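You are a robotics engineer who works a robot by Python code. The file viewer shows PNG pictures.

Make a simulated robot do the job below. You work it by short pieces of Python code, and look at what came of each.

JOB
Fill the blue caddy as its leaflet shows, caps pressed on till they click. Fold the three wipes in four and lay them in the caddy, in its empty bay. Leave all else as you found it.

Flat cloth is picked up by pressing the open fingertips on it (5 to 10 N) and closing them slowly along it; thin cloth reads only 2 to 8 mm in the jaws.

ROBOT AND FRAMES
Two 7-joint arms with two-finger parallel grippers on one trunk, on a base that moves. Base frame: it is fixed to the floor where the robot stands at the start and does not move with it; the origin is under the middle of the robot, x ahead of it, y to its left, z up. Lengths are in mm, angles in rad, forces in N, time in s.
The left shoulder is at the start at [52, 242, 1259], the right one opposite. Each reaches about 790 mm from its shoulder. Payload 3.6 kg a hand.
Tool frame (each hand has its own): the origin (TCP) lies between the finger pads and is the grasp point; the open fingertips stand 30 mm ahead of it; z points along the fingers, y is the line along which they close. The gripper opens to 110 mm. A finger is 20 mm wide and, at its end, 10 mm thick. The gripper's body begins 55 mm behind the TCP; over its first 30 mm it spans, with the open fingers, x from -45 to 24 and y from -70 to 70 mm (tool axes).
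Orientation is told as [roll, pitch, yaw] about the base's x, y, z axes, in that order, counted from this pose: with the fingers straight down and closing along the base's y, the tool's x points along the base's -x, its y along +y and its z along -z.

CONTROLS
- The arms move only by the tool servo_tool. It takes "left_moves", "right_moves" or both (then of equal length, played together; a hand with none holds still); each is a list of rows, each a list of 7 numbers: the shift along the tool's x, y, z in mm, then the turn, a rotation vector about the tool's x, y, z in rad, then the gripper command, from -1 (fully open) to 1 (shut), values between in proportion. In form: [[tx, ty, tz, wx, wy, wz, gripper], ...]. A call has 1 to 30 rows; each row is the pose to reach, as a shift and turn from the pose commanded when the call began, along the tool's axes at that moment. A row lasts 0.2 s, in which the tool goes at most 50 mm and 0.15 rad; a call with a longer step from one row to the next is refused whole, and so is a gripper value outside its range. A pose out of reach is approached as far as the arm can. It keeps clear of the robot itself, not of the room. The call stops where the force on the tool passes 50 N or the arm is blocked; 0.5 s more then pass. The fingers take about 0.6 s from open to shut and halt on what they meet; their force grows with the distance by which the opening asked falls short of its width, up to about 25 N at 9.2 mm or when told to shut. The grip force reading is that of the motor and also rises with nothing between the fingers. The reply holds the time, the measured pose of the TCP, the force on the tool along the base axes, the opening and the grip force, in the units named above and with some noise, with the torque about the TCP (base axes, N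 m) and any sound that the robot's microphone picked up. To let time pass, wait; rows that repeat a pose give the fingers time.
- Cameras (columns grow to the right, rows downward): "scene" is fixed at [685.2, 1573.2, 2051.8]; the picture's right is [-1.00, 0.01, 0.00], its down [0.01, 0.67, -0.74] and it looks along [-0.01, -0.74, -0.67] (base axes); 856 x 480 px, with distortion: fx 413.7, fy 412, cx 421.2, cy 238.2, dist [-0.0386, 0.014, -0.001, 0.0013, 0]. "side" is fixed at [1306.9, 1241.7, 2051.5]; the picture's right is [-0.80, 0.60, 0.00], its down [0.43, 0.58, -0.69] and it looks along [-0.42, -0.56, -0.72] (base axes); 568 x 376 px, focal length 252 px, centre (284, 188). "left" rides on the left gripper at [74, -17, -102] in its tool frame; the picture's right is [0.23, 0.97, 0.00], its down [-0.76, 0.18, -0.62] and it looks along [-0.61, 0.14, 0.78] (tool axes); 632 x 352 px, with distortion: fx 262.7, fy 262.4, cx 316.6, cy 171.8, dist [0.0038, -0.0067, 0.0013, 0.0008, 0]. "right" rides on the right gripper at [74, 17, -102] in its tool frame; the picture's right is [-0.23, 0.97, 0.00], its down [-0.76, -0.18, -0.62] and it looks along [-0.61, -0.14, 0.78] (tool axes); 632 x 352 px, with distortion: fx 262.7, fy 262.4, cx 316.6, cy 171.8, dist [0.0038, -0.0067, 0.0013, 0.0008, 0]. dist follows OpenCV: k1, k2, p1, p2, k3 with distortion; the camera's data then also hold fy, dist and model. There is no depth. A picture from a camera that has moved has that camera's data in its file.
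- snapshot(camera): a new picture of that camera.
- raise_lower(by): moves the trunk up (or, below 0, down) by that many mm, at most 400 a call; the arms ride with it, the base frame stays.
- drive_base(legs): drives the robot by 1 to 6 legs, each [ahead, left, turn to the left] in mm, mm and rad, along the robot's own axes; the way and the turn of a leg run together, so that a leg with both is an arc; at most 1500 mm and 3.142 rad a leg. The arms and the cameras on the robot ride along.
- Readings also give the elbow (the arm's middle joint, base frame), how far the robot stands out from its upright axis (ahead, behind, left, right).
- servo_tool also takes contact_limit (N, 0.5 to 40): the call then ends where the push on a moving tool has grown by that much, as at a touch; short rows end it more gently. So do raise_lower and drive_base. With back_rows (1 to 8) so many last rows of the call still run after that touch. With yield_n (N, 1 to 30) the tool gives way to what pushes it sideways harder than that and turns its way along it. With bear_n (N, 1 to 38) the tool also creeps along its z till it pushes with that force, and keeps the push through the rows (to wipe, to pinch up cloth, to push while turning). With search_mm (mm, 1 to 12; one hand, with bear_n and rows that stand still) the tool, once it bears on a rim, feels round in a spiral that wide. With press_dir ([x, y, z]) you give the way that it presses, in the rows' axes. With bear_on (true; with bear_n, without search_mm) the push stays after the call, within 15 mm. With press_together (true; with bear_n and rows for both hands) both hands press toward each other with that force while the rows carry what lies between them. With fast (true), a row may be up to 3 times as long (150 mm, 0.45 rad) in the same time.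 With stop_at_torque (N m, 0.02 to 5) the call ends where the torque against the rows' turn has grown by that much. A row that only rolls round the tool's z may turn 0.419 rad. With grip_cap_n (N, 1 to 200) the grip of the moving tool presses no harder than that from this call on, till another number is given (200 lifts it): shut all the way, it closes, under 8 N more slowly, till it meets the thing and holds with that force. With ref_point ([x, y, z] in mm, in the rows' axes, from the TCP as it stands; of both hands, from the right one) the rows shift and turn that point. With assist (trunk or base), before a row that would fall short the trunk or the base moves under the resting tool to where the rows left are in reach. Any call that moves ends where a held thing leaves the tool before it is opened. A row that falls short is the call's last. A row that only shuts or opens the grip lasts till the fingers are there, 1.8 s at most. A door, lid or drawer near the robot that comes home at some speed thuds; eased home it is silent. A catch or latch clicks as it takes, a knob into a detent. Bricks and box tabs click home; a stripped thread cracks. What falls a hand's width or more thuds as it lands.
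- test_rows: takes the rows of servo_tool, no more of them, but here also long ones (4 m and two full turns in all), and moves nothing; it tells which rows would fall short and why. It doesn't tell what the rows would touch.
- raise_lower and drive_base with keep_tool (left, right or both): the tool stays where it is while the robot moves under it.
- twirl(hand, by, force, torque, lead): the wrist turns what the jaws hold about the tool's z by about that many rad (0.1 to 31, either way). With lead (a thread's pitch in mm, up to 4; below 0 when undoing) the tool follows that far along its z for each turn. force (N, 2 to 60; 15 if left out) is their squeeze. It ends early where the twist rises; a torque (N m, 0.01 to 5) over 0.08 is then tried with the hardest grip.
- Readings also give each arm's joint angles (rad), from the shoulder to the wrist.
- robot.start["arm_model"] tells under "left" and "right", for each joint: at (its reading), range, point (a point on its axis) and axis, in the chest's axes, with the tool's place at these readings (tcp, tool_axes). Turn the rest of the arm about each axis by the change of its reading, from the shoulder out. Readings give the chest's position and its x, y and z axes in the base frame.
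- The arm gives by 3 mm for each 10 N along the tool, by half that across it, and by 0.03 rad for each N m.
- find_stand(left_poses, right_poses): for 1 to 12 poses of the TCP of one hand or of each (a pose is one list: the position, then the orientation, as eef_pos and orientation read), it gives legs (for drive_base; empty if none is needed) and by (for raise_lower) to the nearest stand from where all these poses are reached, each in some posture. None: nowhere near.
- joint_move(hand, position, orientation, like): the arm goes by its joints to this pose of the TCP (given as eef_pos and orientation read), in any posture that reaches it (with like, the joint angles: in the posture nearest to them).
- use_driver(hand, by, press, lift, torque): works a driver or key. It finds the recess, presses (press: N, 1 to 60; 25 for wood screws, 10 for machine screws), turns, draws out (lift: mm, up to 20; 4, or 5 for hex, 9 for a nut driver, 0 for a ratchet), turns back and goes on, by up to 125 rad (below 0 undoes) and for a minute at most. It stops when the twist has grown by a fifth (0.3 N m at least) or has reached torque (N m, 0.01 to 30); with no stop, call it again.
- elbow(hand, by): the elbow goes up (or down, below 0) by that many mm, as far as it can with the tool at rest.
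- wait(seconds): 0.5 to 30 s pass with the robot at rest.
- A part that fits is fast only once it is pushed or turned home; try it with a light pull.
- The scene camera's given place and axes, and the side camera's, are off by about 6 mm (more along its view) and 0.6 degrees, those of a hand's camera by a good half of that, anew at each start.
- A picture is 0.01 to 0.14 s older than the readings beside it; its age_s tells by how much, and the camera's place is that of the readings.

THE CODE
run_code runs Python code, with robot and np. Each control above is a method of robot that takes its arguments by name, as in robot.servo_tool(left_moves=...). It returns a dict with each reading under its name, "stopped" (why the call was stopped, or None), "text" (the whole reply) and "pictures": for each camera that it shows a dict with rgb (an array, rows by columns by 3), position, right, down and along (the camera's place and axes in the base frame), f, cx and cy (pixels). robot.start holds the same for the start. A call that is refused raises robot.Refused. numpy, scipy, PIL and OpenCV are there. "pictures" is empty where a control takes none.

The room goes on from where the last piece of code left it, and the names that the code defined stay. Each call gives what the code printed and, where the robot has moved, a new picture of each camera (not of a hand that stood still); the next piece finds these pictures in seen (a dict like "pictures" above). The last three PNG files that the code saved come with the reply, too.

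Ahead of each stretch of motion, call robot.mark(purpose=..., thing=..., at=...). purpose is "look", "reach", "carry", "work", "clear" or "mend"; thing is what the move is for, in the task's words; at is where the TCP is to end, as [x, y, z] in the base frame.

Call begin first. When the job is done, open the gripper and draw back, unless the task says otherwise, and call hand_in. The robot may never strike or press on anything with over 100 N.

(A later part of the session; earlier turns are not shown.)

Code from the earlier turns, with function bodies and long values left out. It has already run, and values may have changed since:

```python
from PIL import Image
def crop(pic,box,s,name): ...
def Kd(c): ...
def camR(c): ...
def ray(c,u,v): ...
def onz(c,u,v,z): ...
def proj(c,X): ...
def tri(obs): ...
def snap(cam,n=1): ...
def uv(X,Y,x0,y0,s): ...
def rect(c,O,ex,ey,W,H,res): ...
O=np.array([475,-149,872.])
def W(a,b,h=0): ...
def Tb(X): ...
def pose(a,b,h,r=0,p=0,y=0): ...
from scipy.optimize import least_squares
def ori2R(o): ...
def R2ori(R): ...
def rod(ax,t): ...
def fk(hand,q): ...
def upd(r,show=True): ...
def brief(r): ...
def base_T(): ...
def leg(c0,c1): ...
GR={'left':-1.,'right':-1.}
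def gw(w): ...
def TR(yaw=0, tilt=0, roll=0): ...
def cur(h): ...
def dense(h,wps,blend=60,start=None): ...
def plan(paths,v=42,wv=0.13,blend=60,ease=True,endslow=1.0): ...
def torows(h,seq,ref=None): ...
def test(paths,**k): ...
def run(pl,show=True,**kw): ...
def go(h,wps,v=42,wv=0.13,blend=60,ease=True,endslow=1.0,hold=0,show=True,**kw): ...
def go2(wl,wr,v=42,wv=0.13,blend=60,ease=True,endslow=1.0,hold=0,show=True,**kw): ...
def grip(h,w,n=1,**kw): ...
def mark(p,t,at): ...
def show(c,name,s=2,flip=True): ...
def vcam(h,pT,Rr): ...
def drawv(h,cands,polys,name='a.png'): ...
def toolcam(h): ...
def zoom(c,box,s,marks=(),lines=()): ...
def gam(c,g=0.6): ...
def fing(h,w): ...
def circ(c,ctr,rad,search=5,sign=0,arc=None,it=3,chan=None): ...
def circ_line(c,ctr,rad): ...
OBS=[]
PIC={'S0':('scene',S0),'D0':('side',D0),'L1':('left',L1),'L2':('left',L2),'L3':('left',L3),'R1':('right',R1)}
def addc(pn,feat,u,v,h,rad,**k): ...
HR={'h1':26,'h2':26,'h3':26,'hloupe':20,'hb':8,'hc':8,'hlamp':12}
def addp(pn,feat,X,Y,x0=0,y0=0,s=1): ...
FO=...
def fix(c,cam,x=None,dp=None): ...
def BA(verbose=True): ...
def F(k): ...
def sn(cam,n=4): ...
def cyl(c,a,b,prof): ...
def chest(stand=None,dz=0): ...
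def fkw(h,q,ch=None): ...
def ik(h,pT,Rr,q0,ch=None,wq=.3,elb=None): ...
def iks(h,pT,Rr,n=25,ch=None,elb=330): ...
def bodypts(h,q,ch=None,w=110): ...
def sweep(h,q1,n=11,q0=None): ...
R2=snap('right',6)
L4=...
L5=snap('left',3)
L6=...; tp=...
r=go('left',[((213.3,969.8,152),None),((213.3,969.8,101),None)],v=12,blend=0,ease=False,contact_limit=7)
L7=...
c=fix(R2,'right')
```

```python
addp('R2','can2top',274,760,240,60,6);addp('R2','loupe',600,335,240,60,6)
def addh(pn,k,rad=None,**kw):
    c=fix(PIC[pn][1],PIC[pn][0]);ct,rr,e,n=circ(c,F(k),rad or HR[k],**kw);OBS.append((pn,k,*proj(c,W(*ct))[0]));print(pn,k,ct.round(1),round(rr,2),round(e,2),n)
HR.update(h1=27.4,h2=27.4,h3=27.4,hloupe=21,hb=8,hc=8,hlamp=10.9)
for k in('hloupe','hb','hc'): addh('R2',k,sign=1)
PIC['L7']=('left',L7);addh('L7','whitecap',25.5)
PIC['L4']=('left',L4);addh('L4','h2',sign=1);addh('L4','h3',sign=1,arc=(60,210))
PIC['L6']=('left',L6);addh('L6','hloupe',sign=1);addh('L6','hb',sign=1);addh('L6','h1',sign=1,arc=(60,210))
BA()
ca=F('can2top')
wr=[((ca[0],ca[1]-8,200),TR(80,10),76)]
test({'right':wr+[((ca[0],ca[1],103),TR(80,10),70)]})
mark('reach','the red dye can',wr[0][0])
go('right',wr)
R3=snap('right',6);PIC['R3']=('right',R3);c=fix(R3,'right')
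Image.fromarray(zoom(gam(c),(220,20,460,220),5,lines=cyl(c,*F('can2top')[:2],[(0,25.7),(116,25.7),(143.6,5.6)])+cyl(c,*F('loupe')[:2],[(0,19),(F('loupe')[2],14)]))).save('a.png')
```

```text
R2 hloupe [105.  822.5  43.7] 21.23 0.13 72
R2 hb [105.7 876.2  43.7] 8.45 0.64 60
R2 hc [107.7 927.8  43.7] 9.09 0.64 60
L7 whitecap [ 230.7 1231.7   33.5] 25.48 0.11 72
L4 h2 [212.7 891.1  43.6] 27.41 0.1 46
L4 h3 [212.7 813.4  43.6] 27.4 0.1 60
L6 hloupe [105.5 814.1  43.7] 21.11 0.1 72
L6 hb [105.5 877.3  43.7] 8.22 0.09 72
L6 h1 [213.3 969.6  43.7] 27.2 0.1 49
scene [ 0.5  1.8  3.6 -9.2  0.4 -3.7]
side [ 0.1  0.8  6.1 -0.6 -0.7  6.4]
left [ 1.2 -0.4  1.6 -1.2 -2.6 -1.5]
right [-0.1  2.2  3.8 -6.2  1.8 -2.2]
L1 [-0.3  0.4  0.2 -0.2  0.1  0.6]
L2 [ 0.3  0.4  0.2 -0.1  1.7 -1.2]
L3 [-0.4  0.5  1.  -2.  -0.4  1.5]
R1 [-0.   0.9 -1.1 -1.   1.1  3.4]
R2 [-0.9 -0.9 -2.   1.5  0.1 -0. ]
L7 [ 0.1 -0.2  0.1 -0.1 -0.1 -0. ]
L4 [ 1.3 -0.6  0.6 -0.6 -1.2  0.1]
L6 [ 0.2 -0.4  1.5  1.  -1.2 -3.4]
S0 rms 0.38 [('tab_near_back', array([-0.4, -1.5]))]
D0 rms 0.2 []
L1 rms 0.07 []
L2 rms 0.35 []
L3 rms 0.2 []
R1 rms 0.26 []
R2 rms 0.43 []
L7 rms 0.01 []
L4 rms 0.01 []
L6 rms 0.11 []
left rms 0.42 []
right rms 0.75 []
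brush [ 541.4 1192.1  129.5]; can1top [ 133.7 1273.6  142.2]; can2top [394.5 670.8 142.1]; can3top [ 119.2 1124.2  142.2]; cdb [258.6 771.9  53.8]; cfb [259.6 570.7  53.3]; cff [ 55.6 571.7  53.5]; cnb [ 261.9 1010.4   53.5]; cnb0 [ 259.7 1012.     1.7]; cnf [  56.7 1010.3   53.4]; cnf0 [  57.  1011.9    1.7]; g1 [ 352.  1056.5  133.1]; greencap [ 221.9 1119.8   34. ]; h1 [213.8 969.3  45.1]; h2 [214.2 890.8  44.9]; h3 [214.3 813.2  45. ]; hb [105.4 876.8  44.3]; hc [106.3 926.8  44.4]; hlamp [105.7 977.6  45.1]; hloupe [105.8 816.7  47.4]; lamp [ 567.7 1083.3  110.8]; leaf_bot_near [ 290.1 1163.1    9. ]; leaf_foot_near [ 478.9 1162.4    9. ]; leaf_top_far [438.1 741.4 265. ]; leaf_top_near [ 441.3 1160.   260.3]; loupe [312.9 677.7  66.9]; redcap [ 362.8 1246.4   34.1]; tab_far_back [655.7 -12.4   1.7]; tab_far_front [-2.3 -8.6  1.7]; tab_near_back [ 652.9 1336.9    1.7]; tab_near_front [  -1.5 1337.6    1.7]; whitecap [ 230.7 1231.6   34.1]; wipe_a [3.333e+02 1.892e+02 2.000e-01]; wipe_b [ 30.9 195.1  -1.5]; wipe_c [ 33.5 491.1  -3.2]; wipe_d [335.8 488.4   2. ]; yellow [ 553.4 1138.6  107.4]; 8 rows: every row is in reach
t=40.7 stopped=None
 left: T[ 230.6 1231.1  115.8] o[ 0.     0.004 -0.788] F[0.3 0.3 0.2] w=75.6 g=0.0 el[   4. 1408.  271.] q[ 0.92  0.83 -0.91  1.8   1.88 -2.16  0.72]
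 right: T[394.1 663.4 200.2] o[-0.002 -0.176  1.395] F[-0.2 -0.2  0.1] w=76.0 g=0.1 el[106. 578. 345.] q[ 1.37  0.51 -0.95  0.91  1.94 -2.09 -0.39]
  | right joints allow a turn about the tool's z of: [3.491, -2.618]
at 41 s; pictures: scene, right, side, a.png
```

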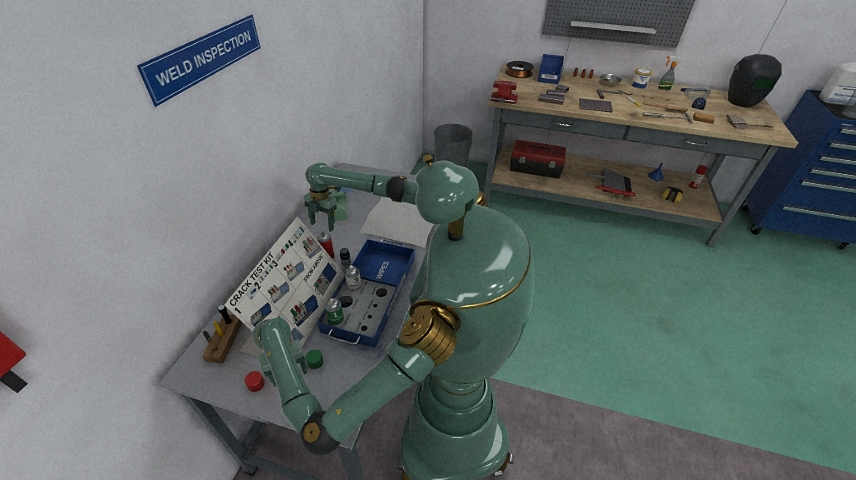

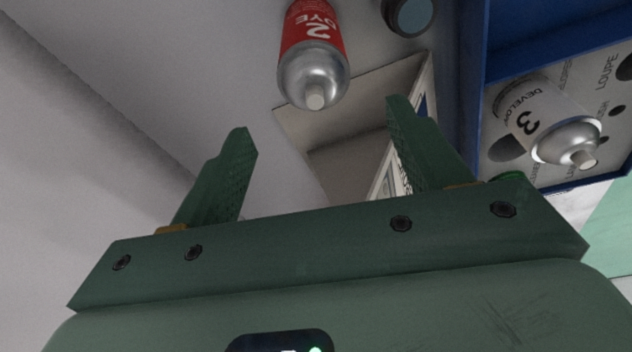

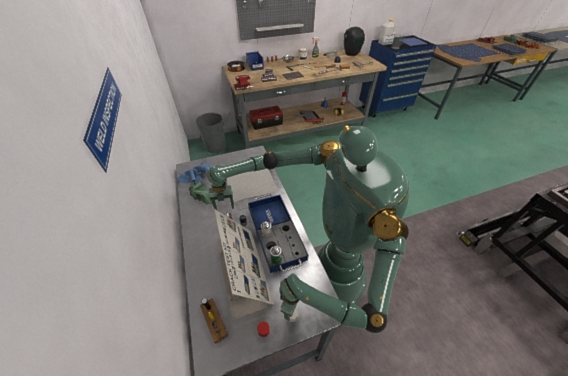

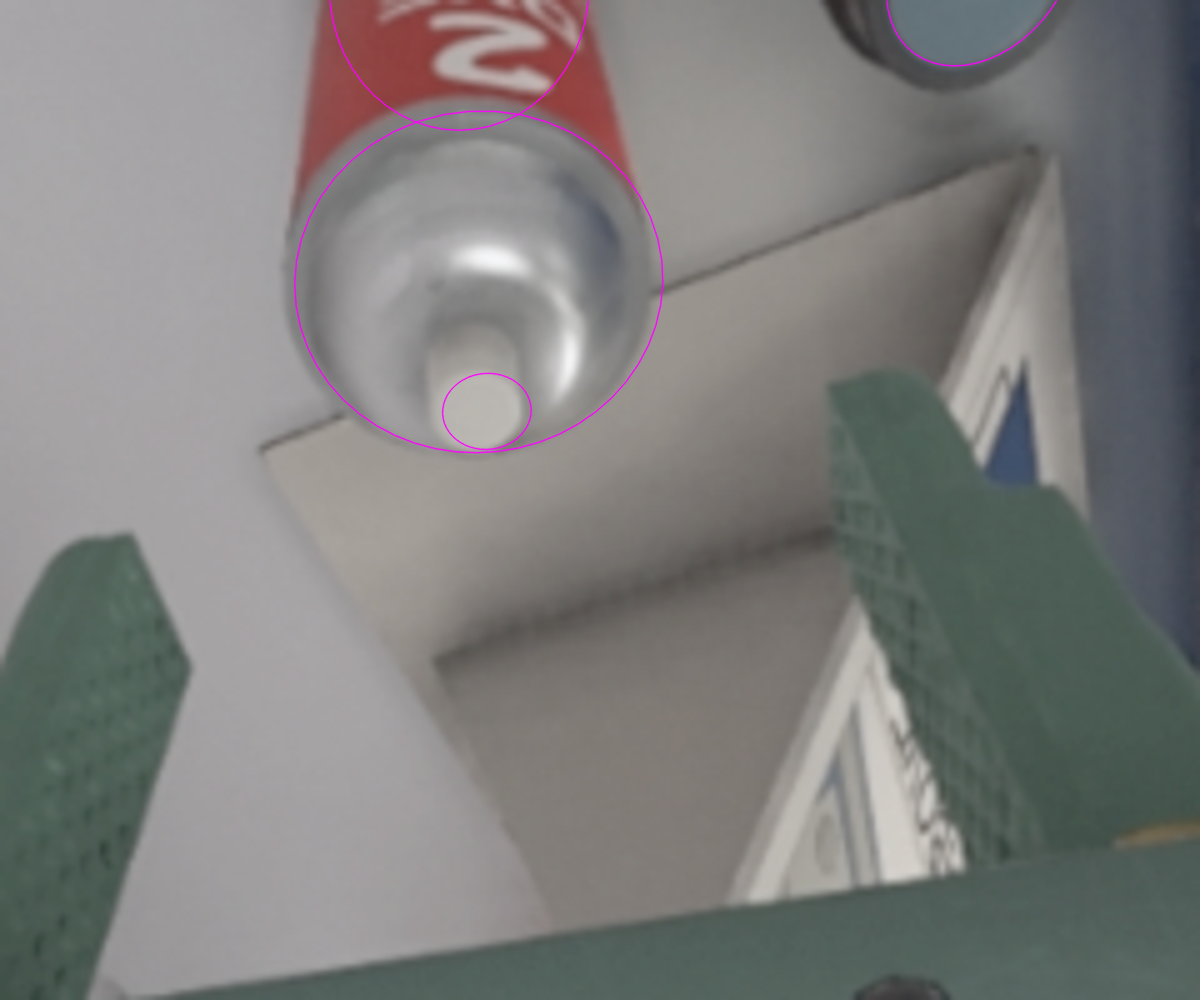

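```python
OBS[:]=[o for o in OBS if not(o[0]=='R2' and o[1] in('hb','hc'))]
c=fix(R2,'right');lines=[]
for k,p in {'hb':(540.5,121.5),'hc':(543.5,143),'hlamp':(546,160)}.items():
    ct,rr,e,n=circ(c,Tb(onz(c,*p,O[2]+44)),HR[k],sign=1);print(k,ct,rr,e,n);lines.append(circ_line(c,ct,rr))
    if e<.3: OBS.append(('R2',k,*proj(c,W(*ct))[0]))
c3=fix(R3,'right')
ct,rr,e,n=circ(c3,Tb(onz(c3,*uv(476,415,220,20,5),O[2]+143)),5.6,search=2);print(ct,rr,e);OBS.append(('R3','can2top',*proj(c3,W(*ct))[0]))
ct,rr,e,n=circ(c3,F('loupe'),14,search=3,sign=-1);print(ct,rr,e);OBS.append(('R3','loupe',*proj(c3,W(*ct))[0]))
FO+=[('right',(10,-38,30),uv(133,534,220,20,5)),('right',(-10,-38,30),uv(191,668,220,20,5)),('right',(10,38,30),uv(829,383,220,20,5))]
Image.fromarray(zoom(gam(c),(470,0,632,220),5,lines=lines)).save('a.png')
Image.fromarray(zoom(gam(c3),(440,0,632,220),5)).save('b.png')
BA()
```

```text
hb [104.40557084 888.85102055  44.        ] 8.126718029383527 0.10610763593466732 72
hc [104.441044   940.67613723  44.        ] 7.960656282933723 0.11177788776315278 72
hlamp [104.37649598 992.9833106   44.        ] 11.056410312494789 0.11975899780448263 72
[395.82933572 670.57479982 143.        ] 5.843184725490922 0.10374469259128993
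[313.57011758 678.61438472  66.86201191] 13.079128295833067 0.09709331770820118
scene [-0.   1.8  2.7 -9.1  0.9 -3.6]
side [-0.3  1.1  5.5 -0.2 -0.5  6.6]
left [ 1.2 -0.5  1.6 -1.4 -2.7 -1.8]
right [ 0.4  2.6  4.3 -1.2 -0.7 -5.9]
L1 [-0.3  0.4  0.1 -0.1  0.1  0.5]
L2 [ 0.3  0.4  0.2  0.3  1.6 -1.5]
L3 [-0.3  0.5  1.  -1.3 -0.4  0.9]
R1 [ 0.4  0.8 -0.3 -0.4  0.   2. ]
R2 [-0.7 -0.7 -1.6 -3.1  0.4  1.6]
L7 [ 0.2 -0.1  0.1 -0.1 -0.1  0. ]
L4 [ 1.2 -0.7  0.5 -0.7 -1.1  0.1]
L6 [ 0.4 -0.2  1.3 -0.2 -0.8 -1.4]
R3 [-1.1 -0.4 -0.9 -1.4  0.3  1. ]
S0 rms 0.38 [('tab_near_back', array([-0.4, -1.6]))]
D0 rms 0.2 []
L1 rms 0.06 []
L2 rms 0.31 []
L3 rms 0.18 []
R1 rms 0.23 []
R2 rms 0.2 []
L7 rms 0.01 []
L4 rms 0.01 []
L6 rms 0.04 []
R3 rms 0.13 []
left rms 0.41 []
right rms 0.91 []
brush [ 541.8 1192.1  129.3]; can1top [ 134.  1273.5  141. ]; can2top [394.8 670.1 140.9]; can3top [ 119.6 1123.9  141. ]; cdb [258.4 771.8  53.8]; cfb [259.5 570.7  53.4]; cff [ 55.4 571.5  53.5]; cnb [ 261.8 1010.4   53.5]; cnb0 [ 259.8 1011.9    1.4]; cnf [  56.8 1010.4   53.5]; cnf0 [  57.1 1011.9    1.5]; g1 [ 352.3 1056.3  132.8]; greencap [ 222.1 1119.9   34. ]; h1 [213.9 969.4  45. ]; h2 [214.2 890.6  44.8]; h3 [214.2 813.1  44.9]; hb [105.9 877.3  44.9]; hc [105.9 927.4  44.9]; hlamp [105.8 977.6  44.9]; hloupe [105.8 814.2  45. ]; lamp [ 568.  1083.3  110.8]; leaf_bot_near [ 290.3 1163.1    8.8]; leaf_foot_near [ 479.2 1162.4    8.8]; leaf_top_far [438.3 741.  264.9]; leaf_top_near [ 441.6 1160.   260.2]; loupe [312.9 676.4  65.9]; redcap [ 363.  1246.5   34. ]; tab_far_back [655.7 -13.5   1.5]; tab_far_front [-2.7 -9.6  1.5]; tab_near_back [ 653.4 1336.9    1.5]; tab_near_front [  -1.4 1337.9    1.5]; whitecap [ 230.8 1231.7   34. ]; wipe_a [ 3.332e+02  1.881e+02 -3.000e-01]; wipe_b [ 30.6 194.1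  -1.9]; wipe_c [ 33.3 490.5  -3.6]; wipe_d [335.6 488.3   1.9]; yellow [ 553.8 1138.6  107.3];
at 41 s; pictures: a.png, b.png
```

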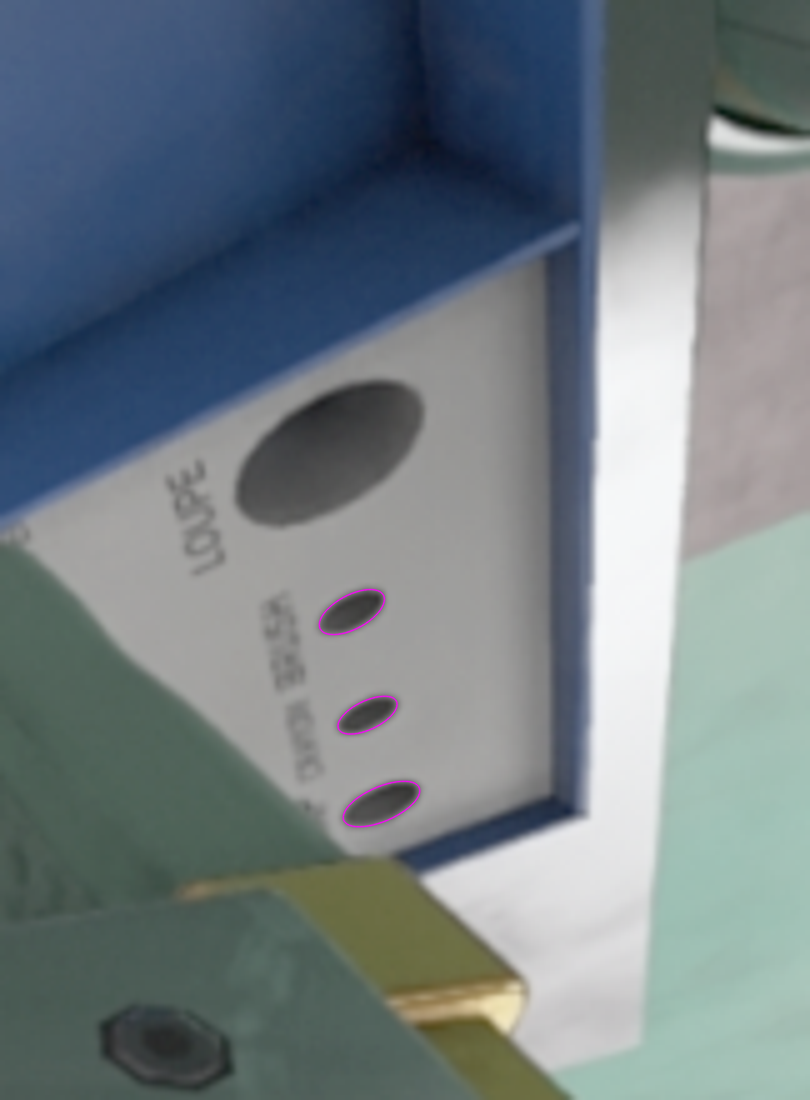

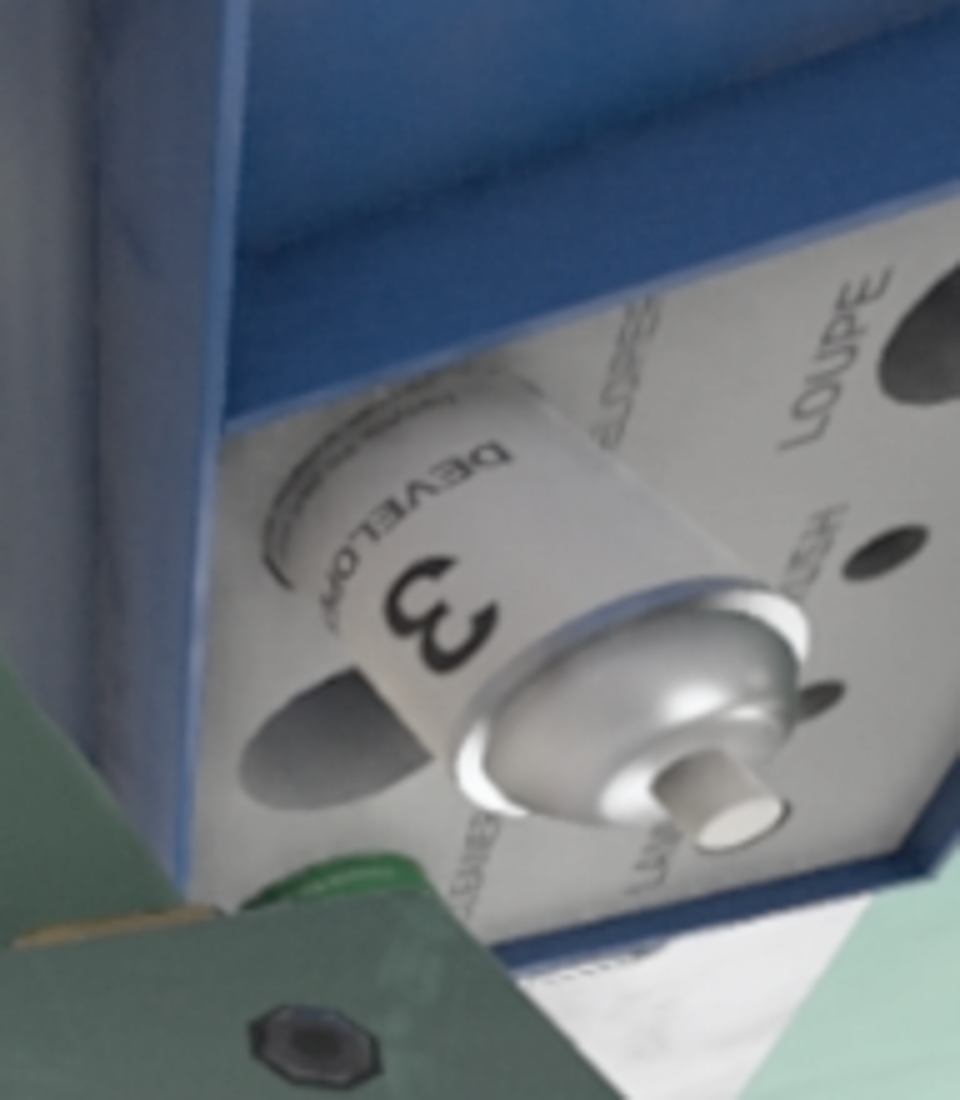

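```python
c3=fix(R3,'right');ct,rr,e,n=circ(c3,Tb(onz(c3,*uv(476,415,220,20,5),O[2]+143)),5.6,search=2);print(ct)
mark('reach','the red dye can',(ct[0],ct[1],105))
go('right',[((ct[0],ct[1],105),TR(80,10),70)],v=35)
r=grip('right',0)
if 44<r['right_grip_width']<55:
    g0=Tb(cur('right')[0])
    wr=[((g0[0],g0[1]-2,225),None),((235,700,282),None),((214.5,890.5,282),None),((214.5,890.5,164),None)]
    test({'right':wr},blend=[45,60,18])
    mark('carry','the red dye can',wr[-1][0])
    go('right',wr,blend=[45,60,18])
    R4=snap('right',6);c=fix(R4,'right');tp=Tb(cur('right')[0]);hb=tp[2]-g0[2]+1
    Image.fromarray(zoom(gam(c),(200,0,440,230),4,lines=[circ_line(c,F('h2'),27.4)]+cyl(c,tp[0],tp[1],[(hb,25.7),(hb+115,25.7)]))).save('a.png')
```

```text
[395.65970827 670.2204927  143.        ]
t=42.8 stopped=None
 left: T[ 230.5 1231.2  115.7] o[ 0.     0.004 -0.788] F[0.3 0.5 0.3] w=75.6 g=0.2 el[   4. 1408.  271.] q[ 0.92  0.83 -0.91  1.8   1.88 -2.16  0.72]
 right: T[395.5 669.3 105.1] o[ 0.003 -0.175  1.394] F[-0.  -0.2  0.1] w=70.1 g=0.1 el[103. 599. 305.] q[ 1.23  0.44 -0.94  0.78  1.74 -1.84 -0.6 ]
  | right joints allow a turn about the tool's z of: [3.665, -2.269]
t=43.9 stopped=None
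 left: T[ 230.6 1231.3  115.4] o[ 0.     0.004 -0.788] F[0.4 0.1 0.2] w=75.6 g=0.1 el[   4. 1408.  270.] q[ 0.92  0.83 -0.91  1.79  1.88 -2.16  0.72]
 right: T[395.4 669.8 105.6] o[ 0.003 -0.175  1.394] F[-1.3 -0.2  1.5] w=52.3 g=24.6 el[103. 599. 305.] q[ 1.24  0.44 -0.94  0.78  1.74 -1.84 -0.6 ]
  | right joints allow a turn about the tool's z of: [3.665, -2.269]
15 rows: every row is in reach
t=47.4 stopped=None
 left: T[ 230.9 1231.4  115.4] o[ 0.     0.004 -0.788] F[ 0.  -0.4  0.1] w=75.6 g=0.1 el[   4. 1408.  270.] q[ 0.92  0.83 -0.91  1.79  1.88 -2.16  0.72]
 right: T[213.6 889.9 162.8] o[ 0.003 -0.171  1.394] F[-0.2  0.2 -1.7] w=52.3 g=24.5 el[ 98. 596. 296.] q[ 1.23  0.46 -1.23  1.83  1.91 -1.99  0.54]
  | right joints allow a turn about the tool's z of: [2.618, -3.84]
at 47 s; pictures: scene, right, side, a.png
```

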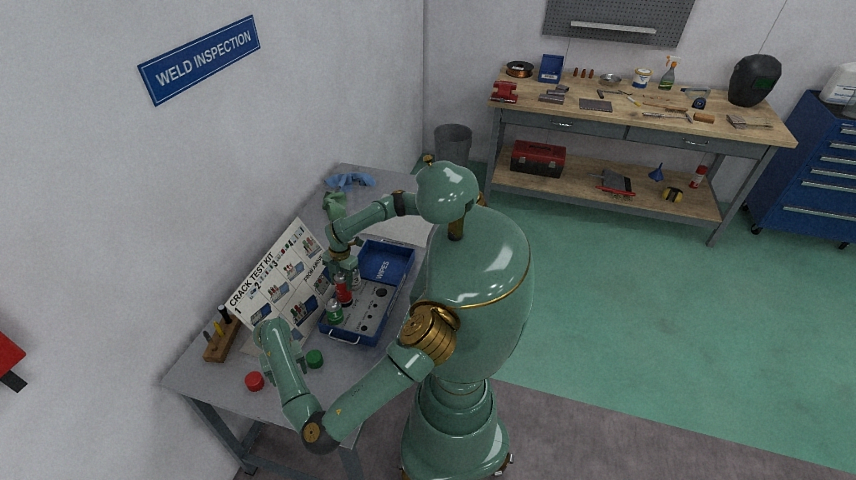

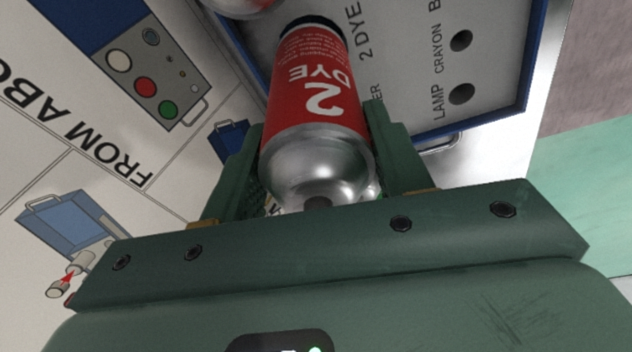

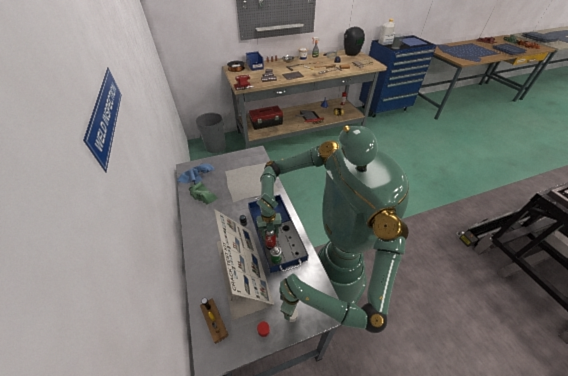

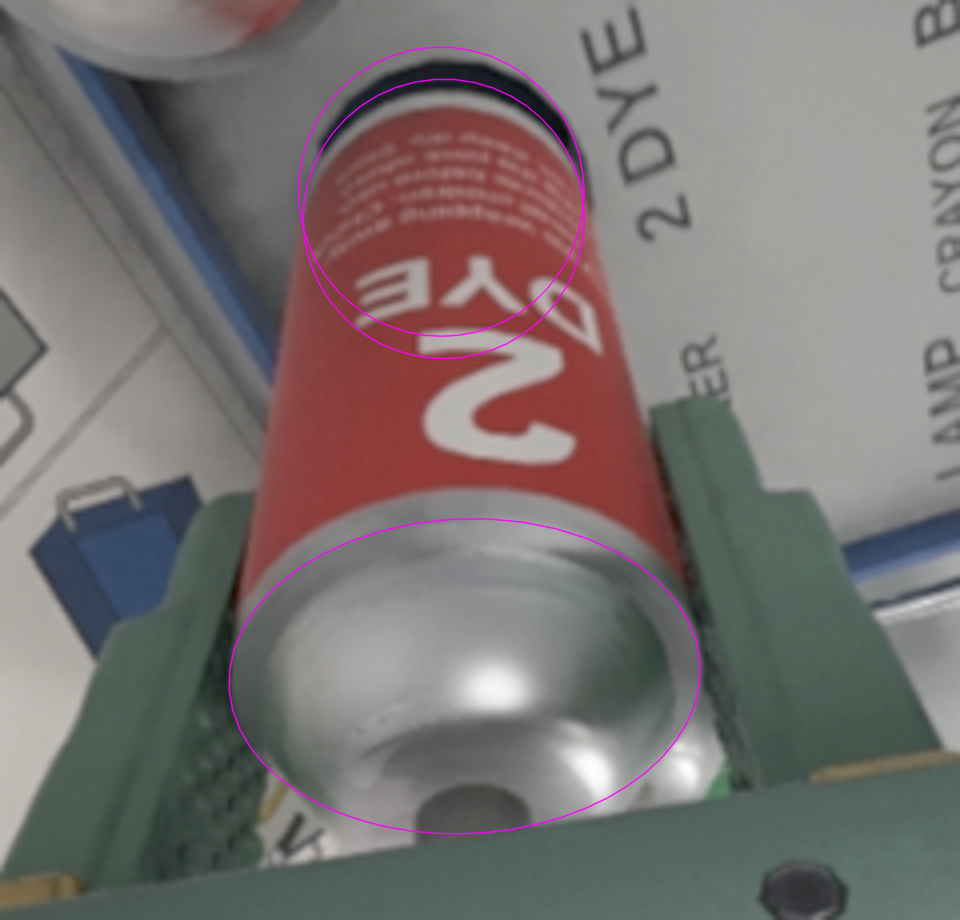

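```python
def arcfit(c,pix,h,rad):
    E=np.array([Tb(onz(c,u,v,O[2]+h))[:2] for u,v in pix]);m=E.mean(0);cp=Tb(c['position'])[:2];d=(m-cp)/np.linalg.norm(m-cp)
    s=least_squares(lambda x:np.linalg.norm(E-x,axis=1)-rad,m+d*rad*.7);return s.x,s.fun.round(2)
for k in('hc','hlamp'): print(k,circ(c,F(k),HR[k],sign=1),F(k))
print(arcfit(c,[uv(*p,200,0,4) for p in[(322,140),(350,101),(400,68),(450,61),(500,72),(545,102),(575,142),(591,200)]],45,27.4))
print(arcfit(c,[uv(*p,200,0,4) for p in[(322,153),(350,120),(400,95),(450,89),(500,99),(545,124),(573,157)]],hb,25.9),tp,hb)
```

```text
hc (array([105.51674294, 929.81171383,  44.89433094]), np.float64(8.156049973607624), 0.07493908612183375, 72) [105.90554442 927.38769732  44.89433094]
hlamp (array([105.70763294, 980.12404345,  44.88812979]), np.float64(11.086807531103874), 0.10205988772169938, 72) [105.78393251 977.61139473  44.88812979]
(array([213.84770904, 893.2458731 ]), array([-0.09,  0.02,  0.29,  0.07, -0.11, -0.26, -0.1 ,  0.31]))
(array([213.72617048, 891.20949969]), array([ 0.46,  0.35, -0.23, -0.49, -0.37,  0.23,  0.62])) [213.62137752 889.85663849 162.8       ] 58.19999999999993
at 47 s; pictures: none, as the robot has not moved
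```

```python
mark('carry','the red dye can',(213.7,891.9,110))
r=go('right',[((213.7,891.9,155),None),((213.7,891.9,103),None)],v=12,blend=0,ease=False,contact_limit=7)
if Tb(cur('right')[0])[2]<116:
    mark('clear','the red dye can',(150,610,235))
    grip('right',70)
    go('right',[((213.7,888,215),None,74),((150,610,235),TR(45,0),74)],blend=[28])
```

```text
t=50.5 stopped=stopped in row 6 (right hand): the force on the tool changed by as much as was asked; the commanded pose now lies on the row's line, as far along as the tool got
 left: T[ 230.5 1231.2  115.4] o[ 0.     0.004 -0.788] F[0.2 0.1 0.1] w=75.6 g=0.1 el[   4. 1408.  270.] q[ 0.92  0.83 -0.91  1.79  1.88 -2.16  0.72]
 right: T[213.7 892.3 107.8] o[ 0.002 -0.173  1.394] F[-0.   0.1 -1.5] w=52.3 g=24.4 el[ 83. 601. 262.] q[ 1.1   0.45 -1.23  1.78  1.74 -1.9   0.43]
  | right joints allow a turn about the tool's z of: [2.618, -3.491]
  | stopped in row 6 (right hand): the force on the tool changed by as much as was asked; the commanded pose now lies on the row's line, as far along as the tool got
t=51.2 stopped=None
 left: T[ 230.8 1231.3  115.4] o[ 0.     0.004 -0.788] F[ 0.3  0.1 -0.1] w=75.6 g=0.1 el[   4. 1408.  270.] q[ 0.92  0.83 -0.91  1.79  1.88 -2.16  0.72]
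 right: T[213.7 892.2 108. ] o[ 0.002 -0.173  1.394] F[-0.   0.1  0.3] w=70.1 g=0.1 el[ 84. 600. 263.] q[ 1.1   0.45 -1.23  1.78  1.74 -1.9   0.43]
  | right joints allow a turn about the tool's z of: [2.618, -3.491]
t=53.7 stopped=None
 left: T[ 230.5 1231.2  115.5] o[ 0.     0.004 -0.788] F[0.3 0.5 0.1] w=75.6 g=0.0 el[   4. 1408.  270.] q[ 0.93  0.83 -0.91  1.8   1.88 -2.17  0.72]
 right: T[151.1 609.7 235.3] o[0.003 0.002 0.788] F[ 0.1  0.1 -0.1] w=73.3 g=0.1 el[-61. 415. 393.] q[ 1.42  1.31 -1.24  2.15  2.28 -2.08  0.76]
  | right joints allow a turn about the tool's z of: [2.269, -4.189]
at 54 s; pictures: scene, right, side
```

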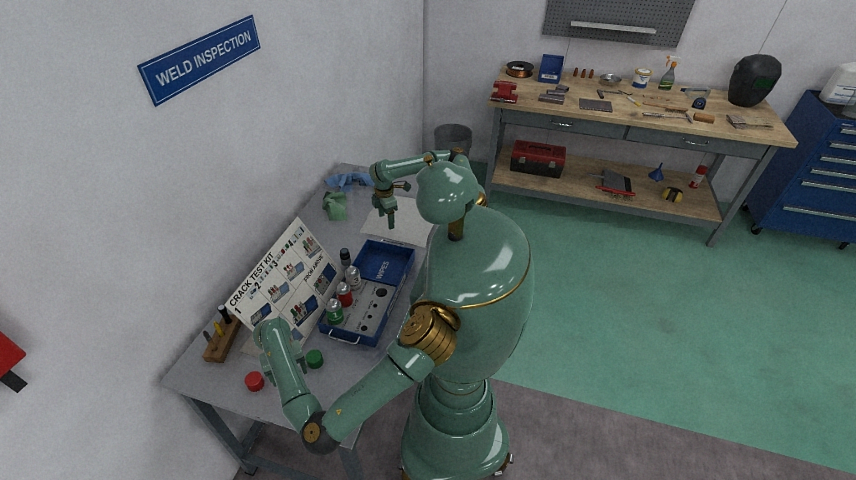

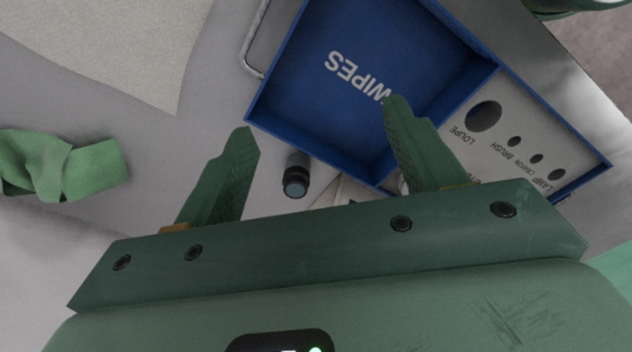

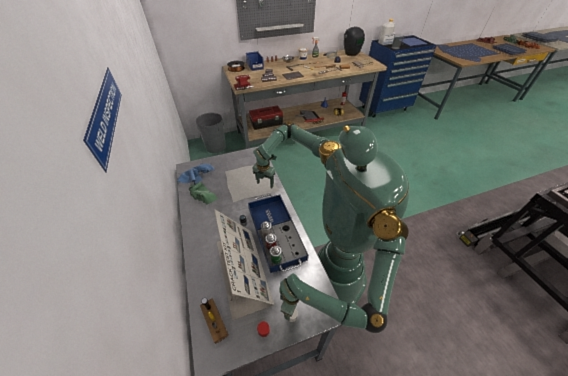

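```python
R5=snap('right',6);S2=snap('scene',6)
mark('reach','the white cap',(230.7,1231.7,38))
go('left',[((230.7,1231.7,38),TR(-45,0),70)],v=35)
r=grip('left',0)
if 44<r['left_grip_width']<55:
    g0=Tb(cur('left')[0])
    wl=[((229,1225,215),None),((212.7,813.4,222),None),((212.7,813.4,196),None)]
    mark('carry','the white cap',wl[-1][0])
    go('left',wl,blend=[90,20])
    L8=snap('left',6);c=fix(L8,'left');tp=Tb(cur('left')[0]);hb=tp[2]-g0[2]+1
    Image.fromarray(zoom(gam(c),(200,0,440,230),4,lines=cyl(c,212.7,813.4,[(45,27.4),(120,25.7)])+cyl(c,tp[0],tp[1],[(hb,25.5),(hb+33,25.5)]))).save('a.png')
```

```text
t=55.1 stopped=None
 left: T[ 230.6 1231.7   38.3] o[ 0.002 -0.005 -0.788] F[0.2 0.5 0.4] w=69.7 g=0.0 el[ -11. 1392.  233.] q[ 0.77  0.76 -0.88  1.68  1.62 -1.96  0.53]
 right: T[151.3 610.1 235.2] o[0.004 0.003 0.79 ] F[-0.1  0.3  0. ] w=73.3 g=0.0 el[-60. 416. 393.] q[ 1.42  1.3  -1.25  2.15  2.28 -2.08  0.76]
  | left joints allow a turn about the tool's z of: [3.491, -2.443]
t=56.5 stopped=None
 left: T[ 230.5 1231.6   37.9] o[ 0.002 -0.005 -0.788] F[0.3 0.3 1.8] w=46.0 g=22.9 el[ -11. 1392.  233.] q[ 0.77  0.76 -0.88  1.68  1.61 -1.96  0.53]
 right: T[151.2 610.1 235.2] o[0.004 0.003 0.79 ] F[-0.1  0.2  0. ] w=73.3 g=0.0 el[-60. 416. 393.] q[ 1.42  1.3  -1.25  2.15  2.28 -2.08  0.76]
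  | left joints allow a turn about the tool's z of: [3.491, -2.443]
t=60.7 stopped=None
 left: T[214.  812.8 194.8] o[ 0.     0.002 -0.788] F[0.1 0.1 0.3] w=46.0 g=23.1 el[ 109. 1079.  340.] q[ 1.4  -0.29 -1.28  1.09  1.95 -2.21  1.28]
 right: T[151.1 609.4 234.8] o[0.004 0.003 0.79 ] F[-0.1 -0.1  0. ] w=73.3 g=0.1 el[-61. 416. 393.] q[ 1.42  1.31 -1.25  2.15  2.28 -2.08  0.76]
  | left joints allow a turn about the tool's z of: [4.363, -2.269]
at 61 s; pictures: scene, left, side, a.png
```

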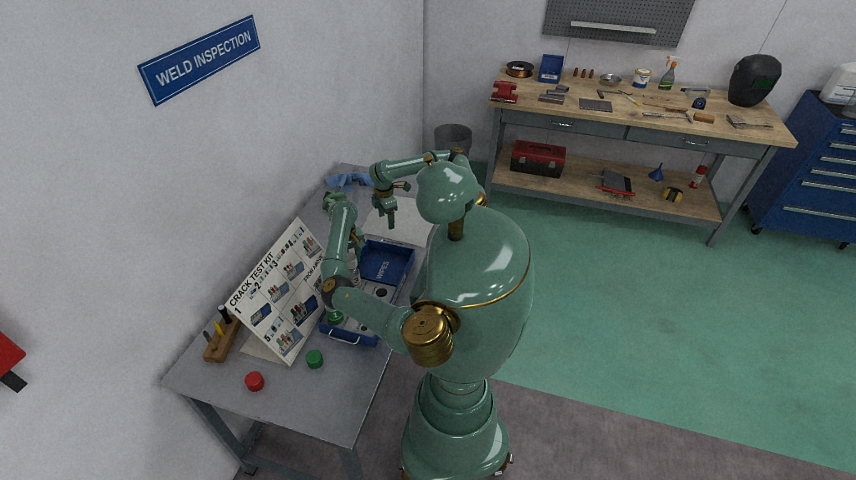

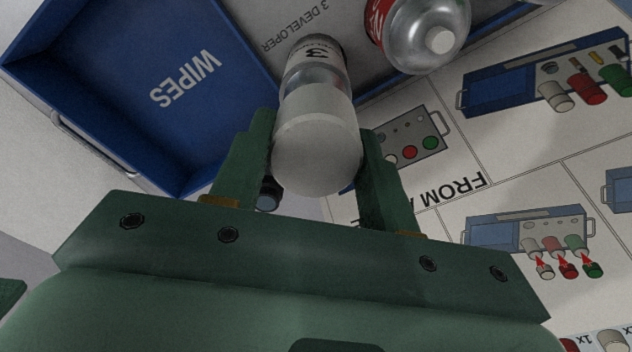

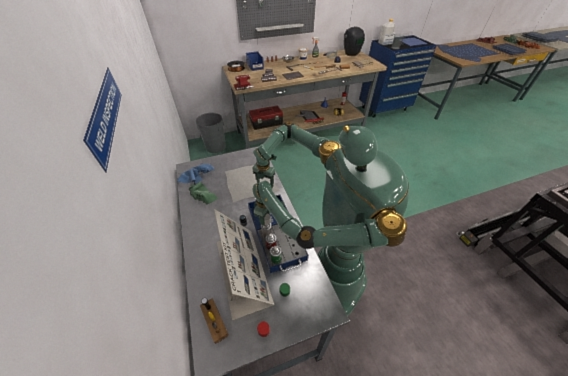

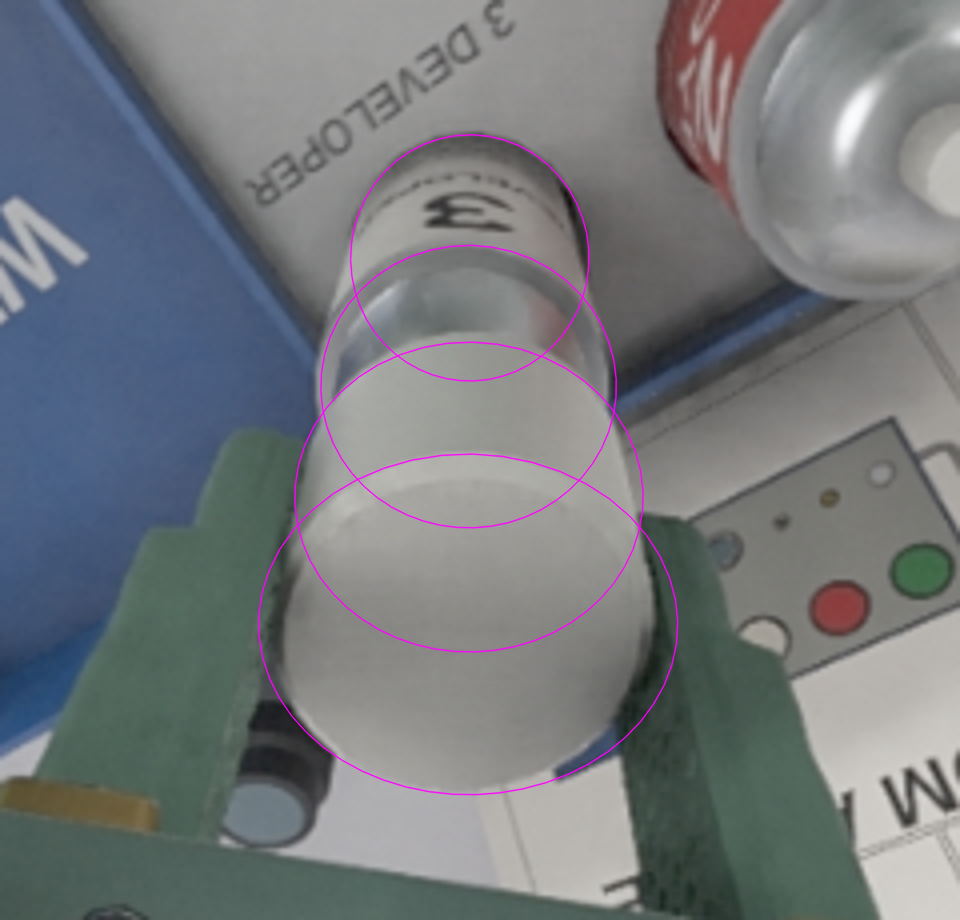

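```python
def line(h,hs,ab,**kw):
    p,Rr=cur(h);seq=[(W(ab[0],ab[1],x),kw.get('R',Rr),GR[h]) for x in hs];kw.pop('R',None)
    return run({h:seq},**kw)
mark('work','the white cap',(212.6,813.2,155))
r=line('left',[190,180,172]+list(np.arange(168,141,-2.)),(212.6,813.2),R=TR(-45,0),contact_limit=32)
L9=snap('left',4)
c=fix(L9,'left');tp=Tb(cur('left')[0]);hb=tp[2]-g0[2]+1
Image.fromarray(zoom(gam(c),(200,0,440,230),4)).save('a.png')
```

```text
t=64.9 stopped=None
 left: T[212.9 813.2 152. ] o[ 0.002 -0.007 -0.785] F[ 2.5  2.  23.4] w=50.8 g=24.5 el[ 102. 1080.  315.] q[ 1.31 -0.28 -1.31  1.08  1.81 -2.11  1.21]
 right: T[150.1 610.1 235.1] o[0.002 0.003 0.79 ] F[-0.1 -0.3  0. ] w=73.3 g=0.1 el[-61. 416. 393.] q[ 1.42  1.3  -1.25  2.15  2.28 -2.08  0.76]
  | left joints allow a turn about the tool's z of: [4.189, -1.92]
  | heard: snap
at 65 s; pictures: scene, left, side, a.png
```

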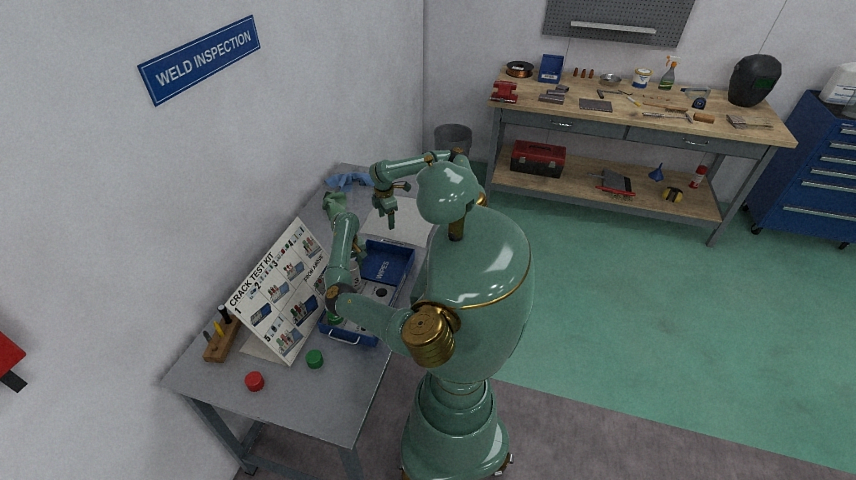

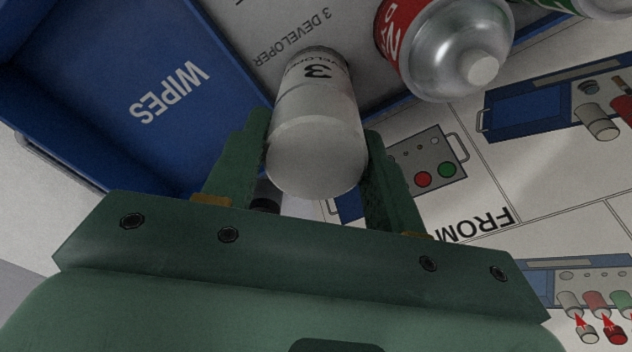

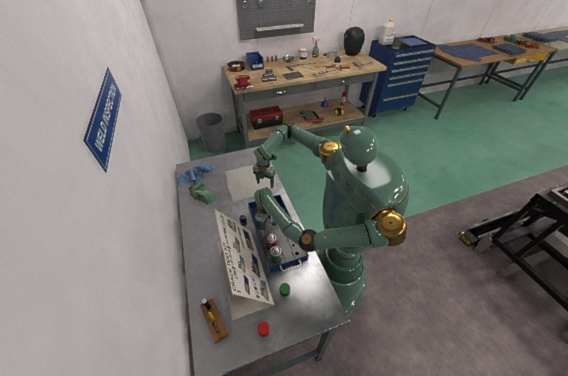

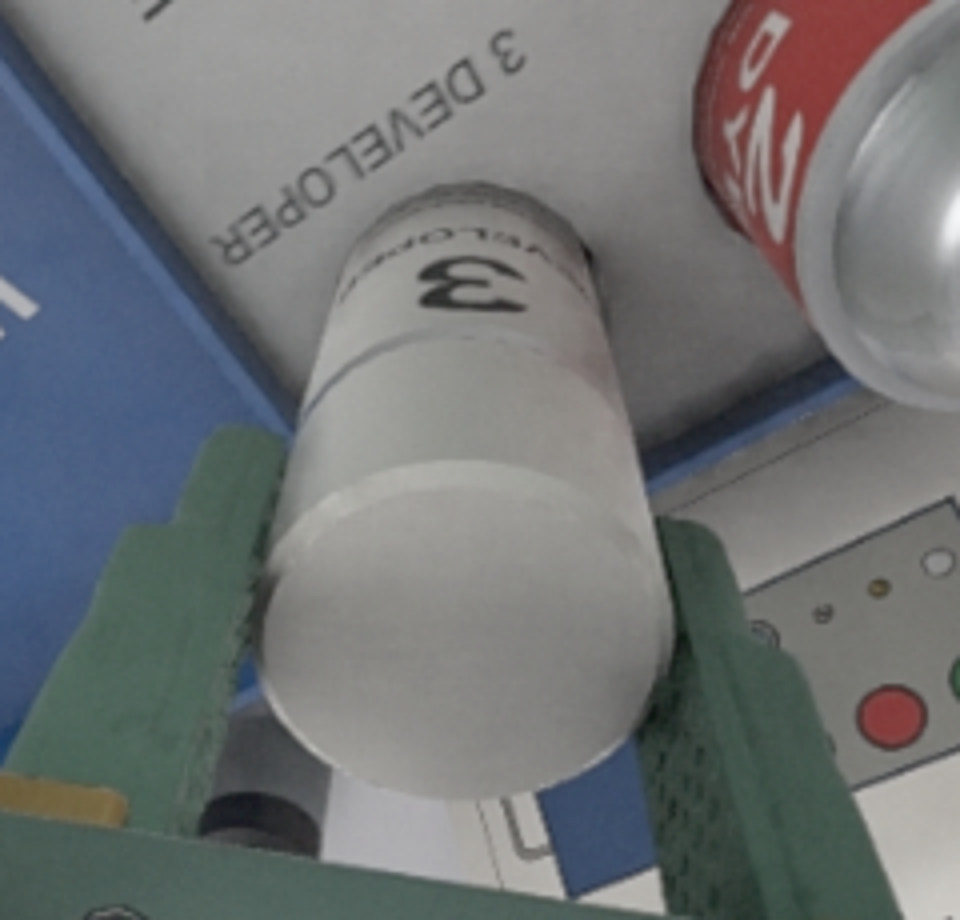

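```python
def rel(h,rows,**kw):
    r=robot.servo_tool(**{h+'_moves':[[*map(float,x[:3]),0,0,0,float(x[3]) if len(x)>3 else GR[h]] for x in rows]},**kw)
    if len(rows[-1])>3: GR[h]=rows[-1][3]
    return upd(r)
mark('work','the white cap',(212.6,813.2,159))
r=rel('left',[(0,0,-8),(0,0,-17),(0,0,-17),(0,0,-17)])
Image.fromarray(zoom(gam(snap('left',3)),(200,0,440,230),3)).save('a.png')
```

```text
t=65.8 stopped=None
 left: T[212.4 813.3 158.3] o[ 0.002 -0.001 -0.788] F[ 0.2  0.5 -2. ] w=50.4 g=25.4 el[ 104. 1081.  319.] q[ 1.32 -0.28 -1.31  1.09  1.84 -2.13  1.23]
 right: T[151.2 609.4 235. ] o[0.004 0.003 0.79 ] F[0.1 0.  0. ] w=73.3 g=0.1 el[-61. 416. 393.] q[ 1.42  1.31 -1.25  2.15  2.28 -2.08  0.76]
  | left joints allow a turn about the tool's z of: [4.189, -2.094]
at 66 s; pictures: scene, left, side, a.png
```

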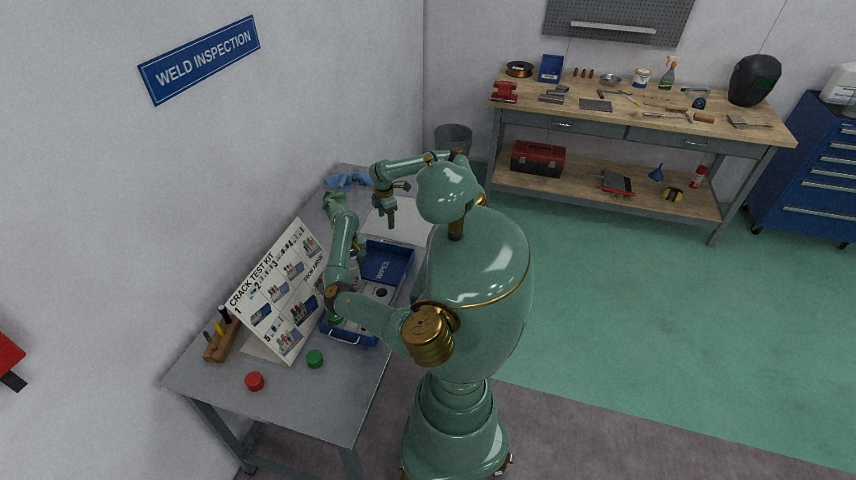

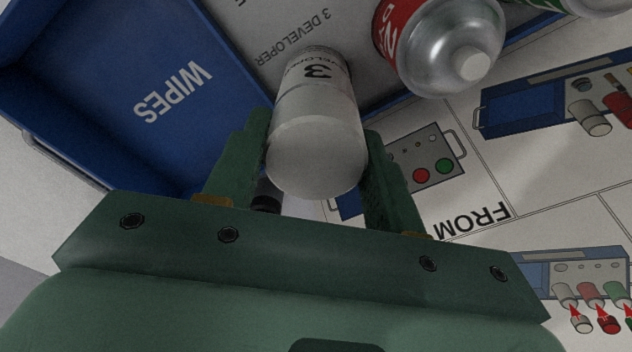

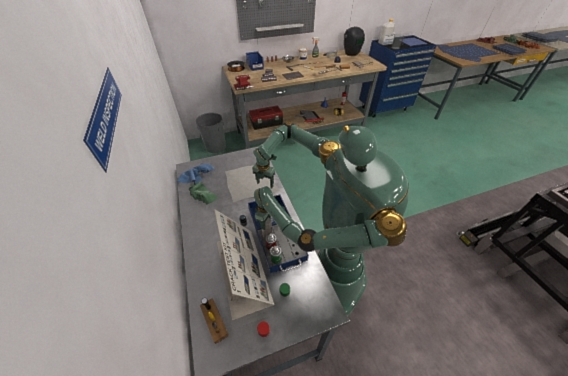

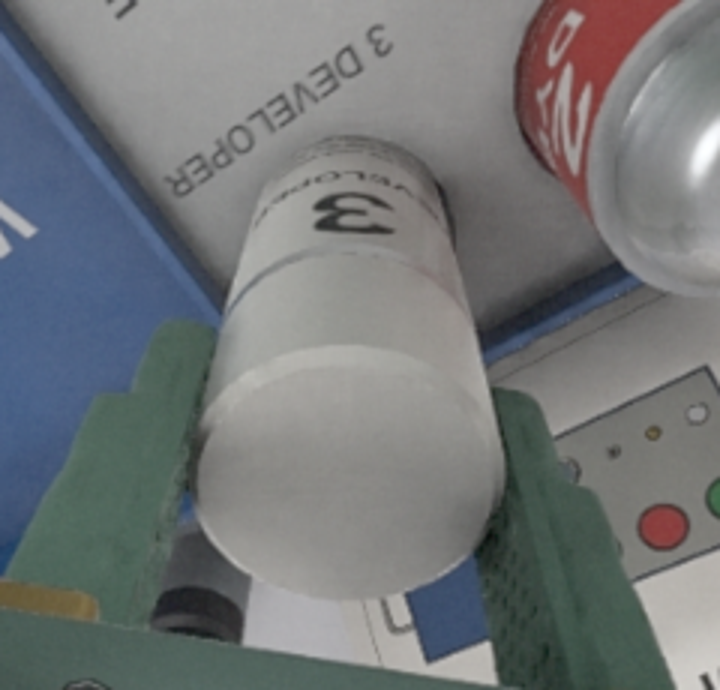

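```python
for nm,P_ in(('L8',L8),('L9',L9)):
    c=fix(P_,'left');p={'L8':(441,41),'L9':(483,71)}[nm]
    print(circ(c,Tb(onz(c,*p,O[2]+146)),5.7,search=2))
mark('work','the white cap',(212.6,813.2,153.5))
rel('left',[(0,0,4.5)])
mark('clear','the white cap',(212.6,813.2,215))
grip('left',68)
wl=[((213,814,218),None,72),((250,1215,215),TR(-80,0),74),((362.5,1247,150),TR(-85,0),74),((362.5,1247,38),TR(-85,0),72)]
test({'left':wl},blend=[22,60,45])
mark('reach','the red cap',wl[-1][0])
go('left',wl,blend=[22,60,45])
c=sn('left');tp=Tb(cur('left')[0]);rc=circ(c,(tp[0],tp[1],34),25.5);print(rc)
Image.fromarray(zoom(gam(c),(200,0,440,230),3,lines=[circ_line(c,*rc[:2])])).save('a.png')
```

```text
(array([211.43093078, 891.4400768 , 146.        ]), np.float64(5.694152516133467), 0.10408391228972791, 72)
(array([211.04084536, 891.39244055, 146.        ]), np.float64(5.698913540349659), 0.1036608109024253, 72)
t=66.2 stopped=None
 left: T[212.8 813.  154.2] o[ 0.002 -0.002 -0.786] F[-0.1  0.3 -1.8] w=50.4 g=24.6 el[ 103. 1080.  317.] q[ 1.31 -0.28 -1.31  1.08  1.83 -2.12  1.22]
 right: T[151.2 609.4 234.9] o[0.004 0.003 0.79 ] F[ 0.1 -0.1  0. ] w=73.3 g=0.1 el[-61. 416. 393.] q[ 1.42  1.31 -1.25  2.15  2.28 -2.08  0.76]
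  | left joints allow a turn about the tool's z of: [4.189, -2.094]
t=66.8 stopped=None
 left: T[212.1 813.8 154.8] o[ 0.001 -0.002 -0.788] F[0.1 0.3 0.1] w=68.5 g=0.1 el[ 103. 1081.  317.] q[ 1.31 -0.28 -1.31  1.09  1.83 -2.12  1.22]
 right: T[151.  609.5 234.9] o[0.004 0.003 0.79 ] F[0.1 0.1 0. ] w=73.3 g=0.0 el[-61. 416. 393.] q[ 1.42  1.31 -1.25  2.15  2.28 -2.08  0.76]
  | left joints allow a turn about the tool's z of: [4.189, -2.094]
18 rows: every row is in reach
t=71.0 stopped=None
 left: T[ 361.  1247.3   37.8] o[ 0.     0.    -1.481] F[0.6 0.7 0.1] w=72.5 g=0.2 el[  74. 1289.  248.] q[ 1.01  0.37 -0.68  0.87  1.36 -1.92 -0.65]
 right: T[151.1 609.8 234.9] o[0.004 0.003 0.79 ] F[ 0.1  0.  -0.1] w=73.3 g=0.1 el[-61. 416. 393.] q[ 1.42  1.3  -1.25  2.15  2.28 -2.08  0.76]
  | left joints allow a turn about the tool's z of: [2.269, -4.363]
(array([ 360.7105088 , 1245.71476141,   34.        ]), np.float64(25.391679034813325), 0.07475875815650745, 72)
at 71 s; pictures: scene, left, side, a.png
```

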